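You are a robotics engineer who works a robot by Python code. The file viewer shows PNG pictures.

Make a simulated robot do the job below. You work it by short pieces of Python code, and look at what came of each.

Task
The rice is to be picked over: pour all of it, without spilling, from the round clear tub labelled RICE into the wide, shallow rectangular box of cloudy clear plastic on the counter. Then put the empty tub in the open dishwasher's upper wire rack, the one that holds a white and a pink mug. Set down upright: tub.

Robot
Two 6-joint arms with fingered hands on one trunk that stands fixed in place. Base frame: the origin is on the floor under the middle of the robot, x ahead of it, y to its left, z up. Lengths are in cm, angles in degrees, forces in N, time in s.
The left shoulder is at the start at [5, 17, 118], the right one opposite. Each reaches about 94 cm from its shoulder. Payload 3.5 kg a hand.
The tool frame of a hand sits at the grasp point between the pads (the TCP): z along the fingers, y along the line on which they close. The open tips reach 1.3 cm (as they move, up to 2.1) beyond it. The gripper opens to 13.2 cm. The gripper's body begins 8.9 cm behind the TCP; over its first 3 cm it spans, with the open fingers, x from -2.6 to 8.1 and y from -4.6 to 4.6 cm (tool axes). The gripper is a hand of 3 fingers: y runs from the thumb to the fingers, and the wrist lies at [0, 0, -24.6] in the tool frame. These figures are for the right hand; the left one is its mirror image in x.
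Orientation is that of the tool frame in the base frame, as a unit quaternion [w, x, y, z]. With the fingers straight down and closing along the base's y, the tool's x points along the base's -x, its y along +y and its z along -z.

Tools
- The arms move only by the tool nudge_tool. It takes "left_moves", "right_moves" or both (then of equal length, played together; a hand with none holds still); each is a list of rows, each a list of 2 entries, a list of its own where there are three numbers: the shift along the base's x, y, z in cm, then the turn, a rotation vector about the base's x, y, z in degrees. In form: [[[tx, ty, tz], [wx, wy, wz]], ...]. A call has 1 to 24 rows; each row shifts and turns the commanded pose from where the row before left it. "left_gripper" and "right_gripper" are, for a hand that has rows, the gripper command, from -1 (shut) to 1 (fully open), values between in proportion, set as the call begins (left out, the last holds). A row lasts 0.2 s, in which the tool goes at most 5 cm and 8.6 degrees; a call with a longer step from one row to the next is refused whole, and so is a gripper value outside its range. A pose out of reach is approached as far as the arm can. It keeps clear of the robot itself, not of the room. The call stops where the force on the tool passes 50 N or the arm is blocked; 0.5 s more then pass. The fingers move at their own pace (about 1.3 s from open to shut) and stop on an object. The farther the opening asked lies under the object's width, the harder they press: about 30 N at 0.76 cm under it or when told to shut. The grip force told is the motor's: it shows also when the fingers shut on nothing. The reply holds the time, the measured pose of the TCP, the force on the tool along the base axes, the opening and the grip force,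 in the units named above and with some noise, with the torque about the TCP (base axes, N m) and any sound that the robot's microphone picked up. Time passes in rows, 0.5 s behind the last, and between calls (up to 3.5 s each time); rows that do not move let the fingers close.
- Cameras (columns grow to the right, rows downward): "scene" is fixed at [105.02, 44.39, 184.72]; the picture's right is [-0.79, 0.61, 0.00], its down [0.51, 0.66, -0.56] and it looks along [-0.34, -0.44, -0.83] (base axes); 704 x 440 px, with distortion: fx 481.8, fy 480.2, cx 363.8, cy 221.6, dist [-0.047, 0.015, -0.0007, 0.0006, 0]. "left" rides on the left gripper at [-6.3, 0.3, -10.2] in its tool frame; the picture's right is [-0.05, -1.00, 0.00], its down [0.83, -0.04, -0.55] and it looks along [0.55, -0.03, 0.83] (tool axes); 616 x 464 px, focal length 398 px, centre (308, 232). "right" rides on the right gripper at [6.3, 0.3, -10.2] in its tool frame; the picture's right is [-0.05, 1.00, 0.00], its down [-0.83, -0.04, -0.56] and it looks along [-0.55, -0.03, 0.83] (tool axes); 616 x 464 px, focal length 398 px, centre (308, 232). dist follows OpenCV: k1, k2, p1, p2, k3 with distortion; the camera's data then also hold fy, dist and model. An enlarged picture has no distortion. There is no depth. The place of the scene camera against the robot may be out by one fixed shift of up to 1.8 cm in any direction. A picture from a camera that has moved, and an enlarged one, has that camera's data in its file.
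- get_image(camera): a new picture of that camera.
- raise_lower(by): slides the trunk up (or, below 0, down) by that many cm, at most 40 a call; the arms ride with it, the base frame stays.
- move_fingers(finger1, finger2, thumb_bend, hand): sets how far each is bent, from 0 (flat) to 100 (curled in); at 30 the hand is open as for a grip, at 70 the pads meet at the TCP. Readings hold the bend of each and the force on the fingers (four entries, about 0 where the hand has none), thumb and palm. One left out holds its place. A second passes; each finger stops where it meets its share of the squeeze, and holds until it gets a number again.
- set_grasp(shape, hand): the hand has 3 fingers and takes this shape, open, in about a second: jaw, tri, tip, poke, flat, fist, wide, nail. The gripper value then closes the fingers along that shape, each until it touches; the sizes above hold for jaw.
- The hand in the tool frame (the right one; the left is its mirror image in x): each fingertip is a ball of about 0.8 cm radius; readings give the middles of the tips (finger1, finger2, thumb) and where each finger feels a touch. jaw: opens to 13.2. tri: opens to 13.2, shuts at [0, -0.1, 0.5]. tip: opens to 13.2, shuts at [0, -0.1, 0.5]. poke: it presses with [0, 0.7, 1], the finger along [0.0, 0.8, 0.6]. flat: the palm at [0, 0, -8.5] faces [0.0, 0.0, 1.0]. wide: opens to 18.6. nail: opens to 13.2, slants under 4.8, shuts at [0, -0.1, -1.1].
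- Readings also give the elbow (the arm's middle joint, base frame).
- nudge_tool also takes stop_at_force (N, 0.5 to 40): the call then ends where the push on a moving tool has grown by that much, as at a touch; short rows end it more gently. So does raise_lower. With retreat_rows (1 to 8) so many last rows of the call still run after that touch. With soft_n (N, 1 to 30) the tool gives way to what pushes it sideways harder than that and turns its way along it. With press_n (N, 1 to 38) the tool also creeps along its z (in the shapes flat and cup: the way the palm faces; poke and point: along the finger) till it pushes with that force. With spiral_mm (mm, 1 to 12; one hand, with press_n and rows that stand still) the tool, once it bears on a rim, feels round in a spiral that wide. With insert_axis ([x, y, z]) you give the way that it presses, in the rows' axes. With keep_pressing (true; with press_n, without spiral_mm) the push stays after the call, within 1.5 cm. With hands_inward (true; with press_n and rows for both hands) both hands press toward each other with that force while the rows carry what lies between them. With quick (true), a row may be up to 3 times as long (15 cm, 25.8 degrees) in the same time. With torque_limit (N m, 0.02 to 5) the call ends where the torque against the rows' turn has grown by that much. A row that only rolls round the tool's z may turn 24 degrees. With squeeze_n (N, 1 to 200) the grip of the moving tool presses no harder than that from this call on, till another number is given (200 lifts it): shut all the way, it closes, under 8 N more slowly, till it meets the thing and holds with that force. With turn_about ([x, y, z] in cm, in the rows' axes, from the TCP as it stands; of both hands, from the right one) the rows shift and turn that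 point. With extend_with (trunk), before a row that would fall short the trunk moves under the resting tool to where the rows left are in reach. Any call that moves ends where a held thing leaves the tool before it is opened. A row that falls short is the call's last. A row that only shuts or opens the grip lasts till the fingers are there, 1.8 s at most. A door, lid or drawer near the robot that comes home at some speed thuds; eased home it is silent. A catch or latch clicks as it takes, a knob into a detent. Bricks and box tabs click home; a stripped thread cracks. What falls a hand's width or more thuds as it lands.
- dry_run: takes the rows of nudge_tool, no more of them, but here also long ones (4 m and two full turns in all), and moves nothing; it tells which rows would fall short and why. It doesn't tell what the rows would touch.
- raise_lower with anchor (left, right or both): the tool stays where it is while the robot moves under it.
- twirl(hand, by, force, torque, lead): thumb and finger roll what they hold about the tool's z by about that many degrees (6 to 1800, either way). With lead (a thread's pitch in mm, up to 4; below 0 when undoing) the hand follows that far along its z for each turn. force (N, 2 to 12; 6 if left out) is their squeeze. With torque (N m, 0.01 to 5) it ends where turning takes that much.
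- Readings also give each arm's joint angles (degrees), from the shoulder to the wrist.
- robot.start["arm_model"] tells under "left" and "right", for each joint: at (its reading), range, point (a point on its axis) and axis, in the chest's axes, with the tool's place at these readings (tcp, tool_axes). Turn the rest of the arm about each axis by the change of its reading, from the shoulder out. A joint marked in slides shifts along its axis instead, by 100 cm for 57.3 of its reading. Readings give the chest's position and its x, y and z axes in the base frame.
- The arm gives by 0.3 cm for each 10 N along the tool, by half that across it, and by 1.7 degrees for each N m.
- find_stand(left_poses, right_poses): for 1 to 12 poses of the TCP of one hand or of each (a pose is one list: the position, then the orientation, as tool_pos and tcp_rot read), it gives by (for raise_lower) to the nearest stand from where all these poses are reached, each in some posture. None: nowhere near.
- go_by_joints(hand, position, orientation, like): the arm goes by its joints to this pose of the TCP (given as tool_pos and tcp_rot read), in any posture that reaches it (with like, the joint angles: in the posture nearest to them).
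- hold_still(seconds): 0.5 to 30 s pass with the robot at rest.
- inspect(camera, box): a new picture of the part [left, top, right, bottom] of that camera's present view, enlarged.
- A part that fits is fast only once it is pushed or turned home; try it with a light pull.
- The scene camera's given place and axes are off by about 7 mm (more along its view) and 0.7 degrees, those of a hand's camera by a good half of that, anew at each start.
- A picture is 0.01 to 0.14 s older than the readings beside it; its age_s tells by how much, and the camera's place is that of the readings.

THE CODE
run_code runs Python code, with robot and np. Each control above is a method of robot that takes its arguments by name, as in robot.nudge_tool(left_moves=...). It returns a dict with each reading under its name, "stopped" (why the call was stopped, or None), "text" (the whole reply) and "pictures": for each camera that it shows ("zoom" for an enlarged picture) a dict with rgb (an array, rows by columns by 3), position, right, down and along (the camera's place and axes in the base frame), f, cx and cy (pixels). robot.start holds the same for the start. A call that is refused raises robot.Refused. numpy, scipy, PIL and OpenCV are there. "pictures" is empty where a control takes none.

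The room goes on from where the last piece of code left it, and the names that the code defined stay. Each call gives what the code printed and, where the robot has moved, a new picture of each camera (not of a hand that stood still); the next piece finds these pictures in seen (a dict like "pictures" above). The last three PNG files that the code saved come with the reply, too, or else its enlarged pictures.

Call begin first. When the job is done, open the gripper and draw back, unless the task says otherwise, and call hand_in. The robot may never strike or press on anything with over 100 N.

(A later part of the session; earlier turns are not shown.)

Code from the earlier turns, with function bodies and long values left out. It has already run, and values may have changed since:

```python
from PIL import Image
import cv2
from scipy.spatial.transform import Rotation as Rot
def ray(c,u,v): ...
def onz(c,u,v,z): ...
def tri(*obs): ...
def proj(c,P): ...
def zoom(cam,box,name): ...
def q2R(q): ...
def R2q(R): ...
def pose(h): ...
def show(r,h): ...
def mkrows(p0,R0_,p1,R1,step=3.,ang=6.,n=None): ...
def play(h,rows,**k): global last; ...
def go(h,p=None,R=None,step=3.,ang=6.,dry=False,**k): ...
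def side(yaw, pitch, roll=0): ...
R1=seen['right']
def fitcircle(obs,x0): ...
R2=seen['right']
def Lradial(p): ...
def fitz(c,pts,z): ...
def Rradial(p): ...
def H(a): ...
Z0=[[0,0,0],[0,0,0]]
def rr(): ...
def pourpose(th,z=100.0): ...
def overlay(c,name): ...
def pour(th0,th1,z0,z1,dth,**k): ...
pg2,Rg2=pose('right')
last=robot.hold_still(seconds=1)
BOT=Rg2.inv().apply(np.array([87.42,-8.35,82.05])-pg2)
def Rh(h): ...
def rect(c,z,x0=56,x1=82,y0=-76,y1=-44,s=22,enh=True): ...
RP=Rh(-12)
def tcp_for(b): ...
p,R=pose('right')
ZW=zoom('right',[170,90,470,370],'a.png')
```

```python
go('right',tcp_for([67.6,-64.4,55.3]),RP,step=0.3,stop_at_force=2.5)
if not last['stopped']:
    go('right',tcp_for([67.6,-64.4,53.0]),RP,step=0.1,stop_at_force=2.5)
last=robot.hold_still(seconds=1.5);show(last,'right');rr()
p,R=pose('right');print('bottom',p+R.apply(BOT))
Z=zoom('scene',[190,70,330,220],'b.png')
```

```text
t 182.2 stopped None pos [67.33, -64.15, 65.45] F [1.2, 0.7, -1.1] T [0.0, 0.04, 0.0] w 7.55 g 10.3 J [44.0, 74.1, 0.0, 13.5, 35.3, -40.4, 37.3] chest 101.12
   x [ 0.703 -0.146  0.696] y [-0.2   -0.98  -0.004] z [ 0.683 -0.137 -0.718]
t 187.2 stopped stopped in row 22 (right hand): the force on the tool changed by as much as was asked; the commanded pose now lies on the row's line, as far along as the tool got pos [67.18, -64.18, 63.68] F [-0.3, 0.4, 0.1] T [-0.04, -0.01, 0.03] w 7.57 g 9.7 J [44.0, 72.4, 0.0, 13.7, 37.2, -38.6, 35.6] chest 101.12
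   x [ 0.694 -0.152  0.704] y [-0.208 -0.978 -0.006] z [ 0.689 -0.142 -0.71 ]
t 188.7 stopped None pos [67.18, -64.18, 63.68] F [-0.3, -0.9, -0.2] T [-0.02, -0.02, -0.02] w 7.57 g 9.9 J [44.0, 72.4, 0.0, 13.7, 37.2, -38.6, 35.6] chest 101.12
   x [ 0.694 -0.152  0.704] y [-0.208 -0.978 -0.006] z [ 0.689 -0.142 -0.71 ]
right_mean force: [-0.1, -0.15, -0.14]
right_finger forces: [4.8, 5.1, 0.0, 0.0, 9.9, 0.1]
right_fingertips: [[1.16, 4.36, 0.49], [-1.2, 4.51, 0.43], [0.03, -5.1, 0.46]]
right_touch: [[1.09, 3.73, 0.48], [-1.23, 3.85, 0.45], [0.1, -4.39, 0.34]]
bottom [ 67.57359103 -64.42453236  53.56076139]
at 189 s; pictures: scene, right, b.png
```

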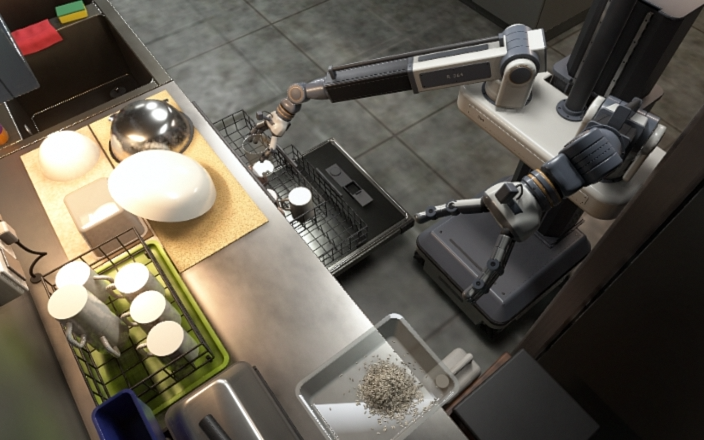

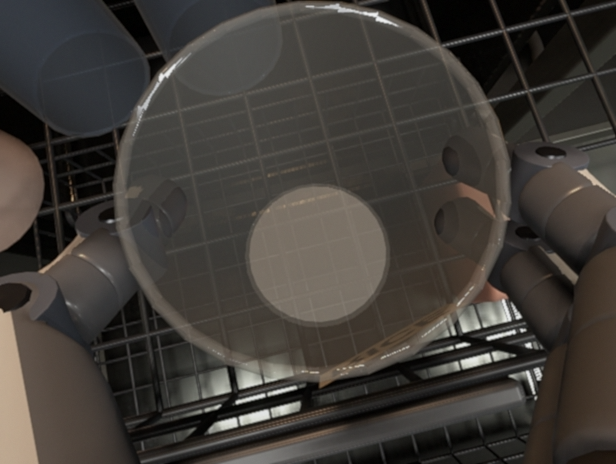

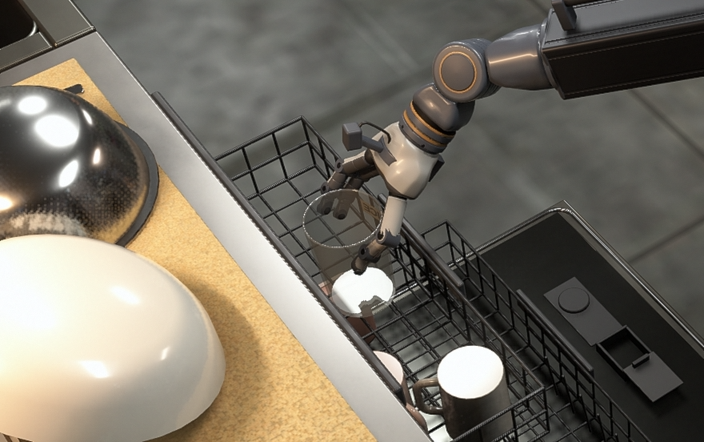

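```python
play('right',[Z0]*4,right_gripper=0.35)
play('right',[Z0]*4,right_gripper=0.9);rr()
r=robot.get_image(camera='right');Image.fromarray(r['pictures']['right']['rgb']).save('a.png')
p,R=pose('right')
go('right',p+[-2.5,0.5,7],R,step=0.5,stop_at_force=3)
if not last['stopped']:
    p,R=pose('right')
    go('right',p+[-4,1,12],R,step=1.2,right_gripper=1)
Z=zoom('scene',[190,70,330,220],'b.png')
```

```text
t 190.4 stopped None pos [67.18, -64.18, 63.69] F [-0.2, -0.5, -0.3] T [-0.01, -0.01, -0.01] w 8.67 g 0.0 J [44.1, 72.4, 0.0, 13.7, 37.2, -38.7, 35.7] chest 101.12
   x [ 0.694 -0.152  0.704] y [-0.208 -0.978 -0.006] z [ 0.689 -0.142 -0.71 ]
t 192.1 stopped None pos [67.18, -64.18, 63.69] F [-0.4, 0.3, 0.3] T [-0.01, 0.02, 0.0] w 12.52 g 0.0 J [44.1, 72.4, 0.0, 13.7, 37.2, -38.7, 35.7] chest 101.12
   x [ 0.694 -0.152  0.704] y [-0.208 -0.978 -0.006] z [ 0.689 -0.142 -0.71 ]
right_mean force: [-0.06, -0.27, -0.03]
right_finger forces: [0.0, 0.1, 0.1, 0.1, 0.1, 0.1]
right_fingertips: [[1.23, 7.15, 0.52], [-1.13, 7.02, 0.45], [0.05, -7.2, 0.34]]
t 195.6 stopped None pos [64.49, -63.78, 70.65] F [0.2, 0.2, 0.7] T [-0.01, 0.0, 0.0] w 12.52 g 0.1 J [45.4, 78.0, 0.0, 11.5, 34.3, -44.0, 39.0] chest 101.12
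   x [ 0.694 -0.152  0.704] y [-0.208 -0.978 -0.006] z [ 0.689 -0.142 -0.71 ]
t 198.2 stopped None pos [60.69, -62.73, 82.78] F [0.0, -0.1, -0.8] T [0.04, 0.05, 0.01] w 13.16 g 0.0 J [47.6, 89.2, 0.0, 8.8, 30.4, -54.6, 44.5] chest 101.12
   x [ 0.694 -0.152  0.704] y [-0.208 -0.978 -0.006] z [ 0.689 -0.142 -0.71 ]
at 198 s; pictures: scene, right, a.png, b.png
```

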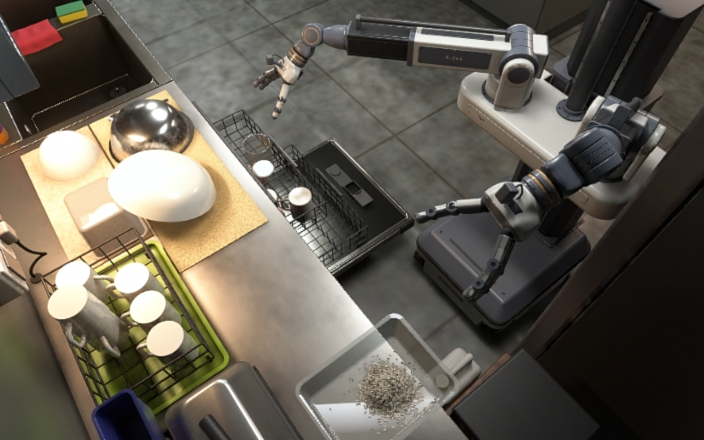

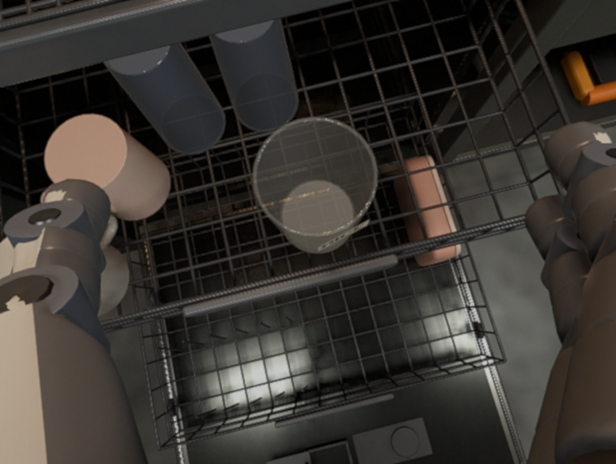

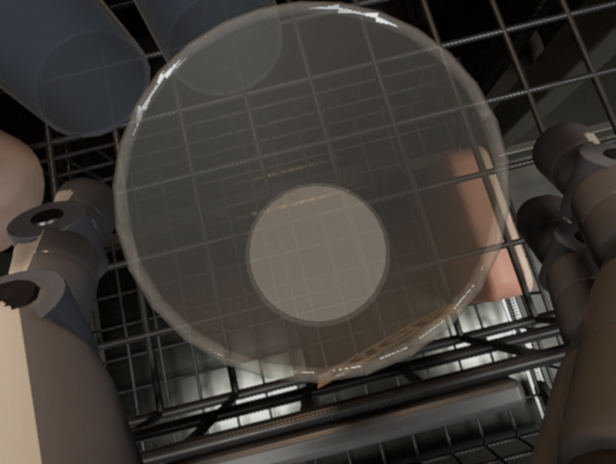

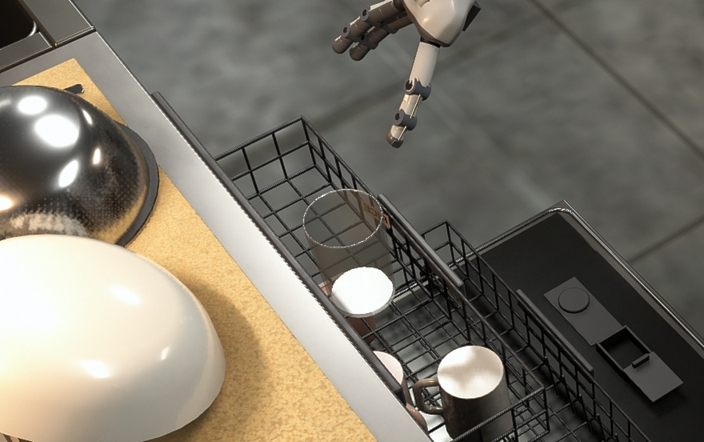

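```python
R11=seen['right']
print(fitz(R11,[(253,178),(270,136),(315,118),(360,135),(378,178),(360,218),(315,236),(270,220)],66.6))
p,R=pose('right')
go('right',[57,-56,98],R,step=2)
last=robot.hold_still(seconds=3)
zoom('left',[60,110,440,440],'a.png');zoom('scene',[260,260,500,440],'b.png');zoom('right',[170,90,470,320],'c.png')
print(last['text'])
```

```text
[ 67.53 -64.48   4.56]
t 200.5 stopped None pos [57.2, -56.15, 97.65] F [-0.4, 0.3, -0.4] T [0.02, 0.03, 0.0] w 13.16 g 0.0 J [45.4, 105.8, 0.0, 5.7, 24.9, -68.3, 55.4] chest 101.12
   x [ 0.694 -0.152  0.704] y [-0.208 -0.978 -0.006] z [ 0.689 -0.142 -0.71 ]
time_s: 203.5
left_tool_pos: [73.85, 24.01, 121.23]
left_tcp_rot: [0.51, 0.093, 0.853, -0.057]
left_contact_force: [-0.2, 0.5, 1.0]
left_mean force: [0.03, 0.03, -0.12]
left_ft_torque: [0.0, 0.0, 0.04]
left_width: 13.21
left_grip_force: 0.0
left_shape: jaw
left_bend: [30.0, 30.0, 30.0]
left_finger forces: [0.0, 0.0, 0.0, 0.0, 0.1, 0.0]
left_fingertips: [[-1.18, 7.44, 0.52], [1.18, 7.41, 0.45], [0.04, -7.41, 0.42]]
left_joint angles: [13.7, 123.0, 0.0, 9.4, 25.3, -66.0, 66.1]
left_elbow: [44.41, 26.86, 127.72]
right_tool_pos: [57.18, -56.11, 97.64]
right_tcp_rot: [0.037, 0.92, -0.098, 0.379]
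right_contact_force: [0.1, 0.2, 0.4]
right_mean force: [0.1, 0.07, -0.07]
right_ft_torque: [-0.01, 0.01, 0.02]
right_width: 13.16
right_grip_force: 0.1
right_shape: jaw
right_bend: [30.0, 30.0, 30.0]
right_finger forces: [0.0, 0.0, 0.0, 0.1, 0.1, 0.0]
right_fingertips: [[1.15, 7.45, 0.58], [-1.17, 7.35, 0.47], [-0.03, -7.45, 0.43]]
right_joint angles: [45.4, 105.8, 0.0, 5.7, 24.9, -68.3, 55.4]
right_elbow: [33.47, -45.56, 112.72]
trunk travel left (down, up): [-49.7, 21.3]
chest position: [0.1, -0.06, 101.12]
chest axes: [[1.0, 0.0, -0.0008], [0.0, 1.0, 0.0003], [0.0008, -0.0003, 1.0]]
at 204 s; pictures: scene, right, a.png, b.png, c.png
```

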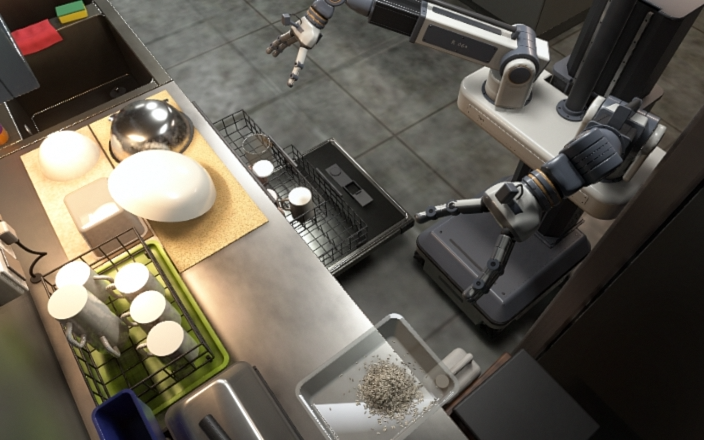

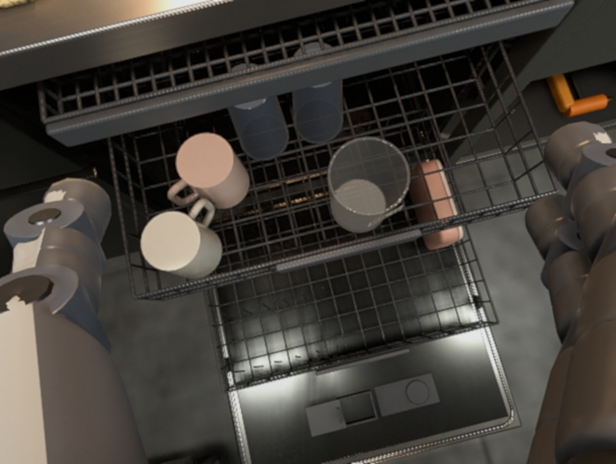

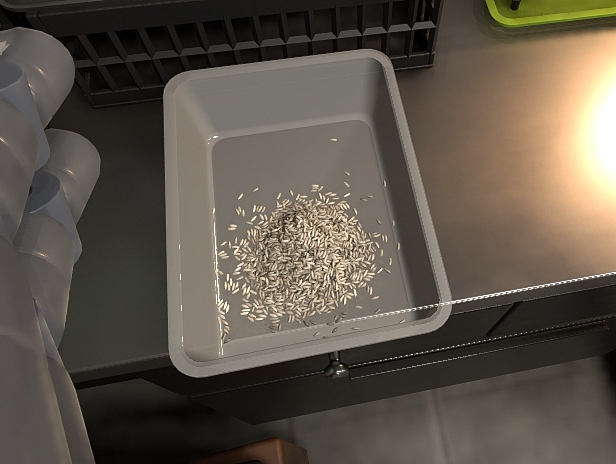

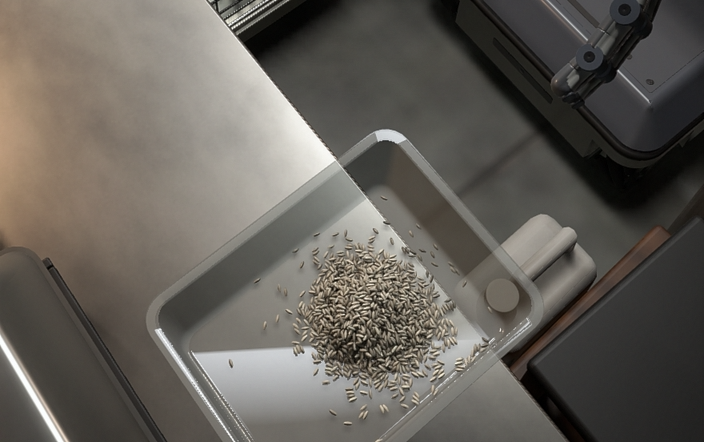

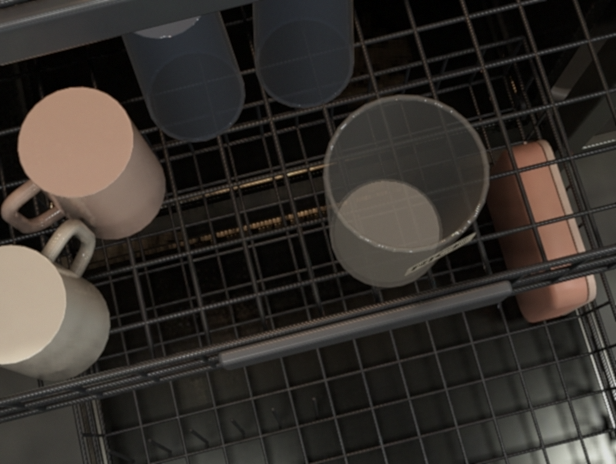

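Request:
hand_in()

```text
Handed in.
```

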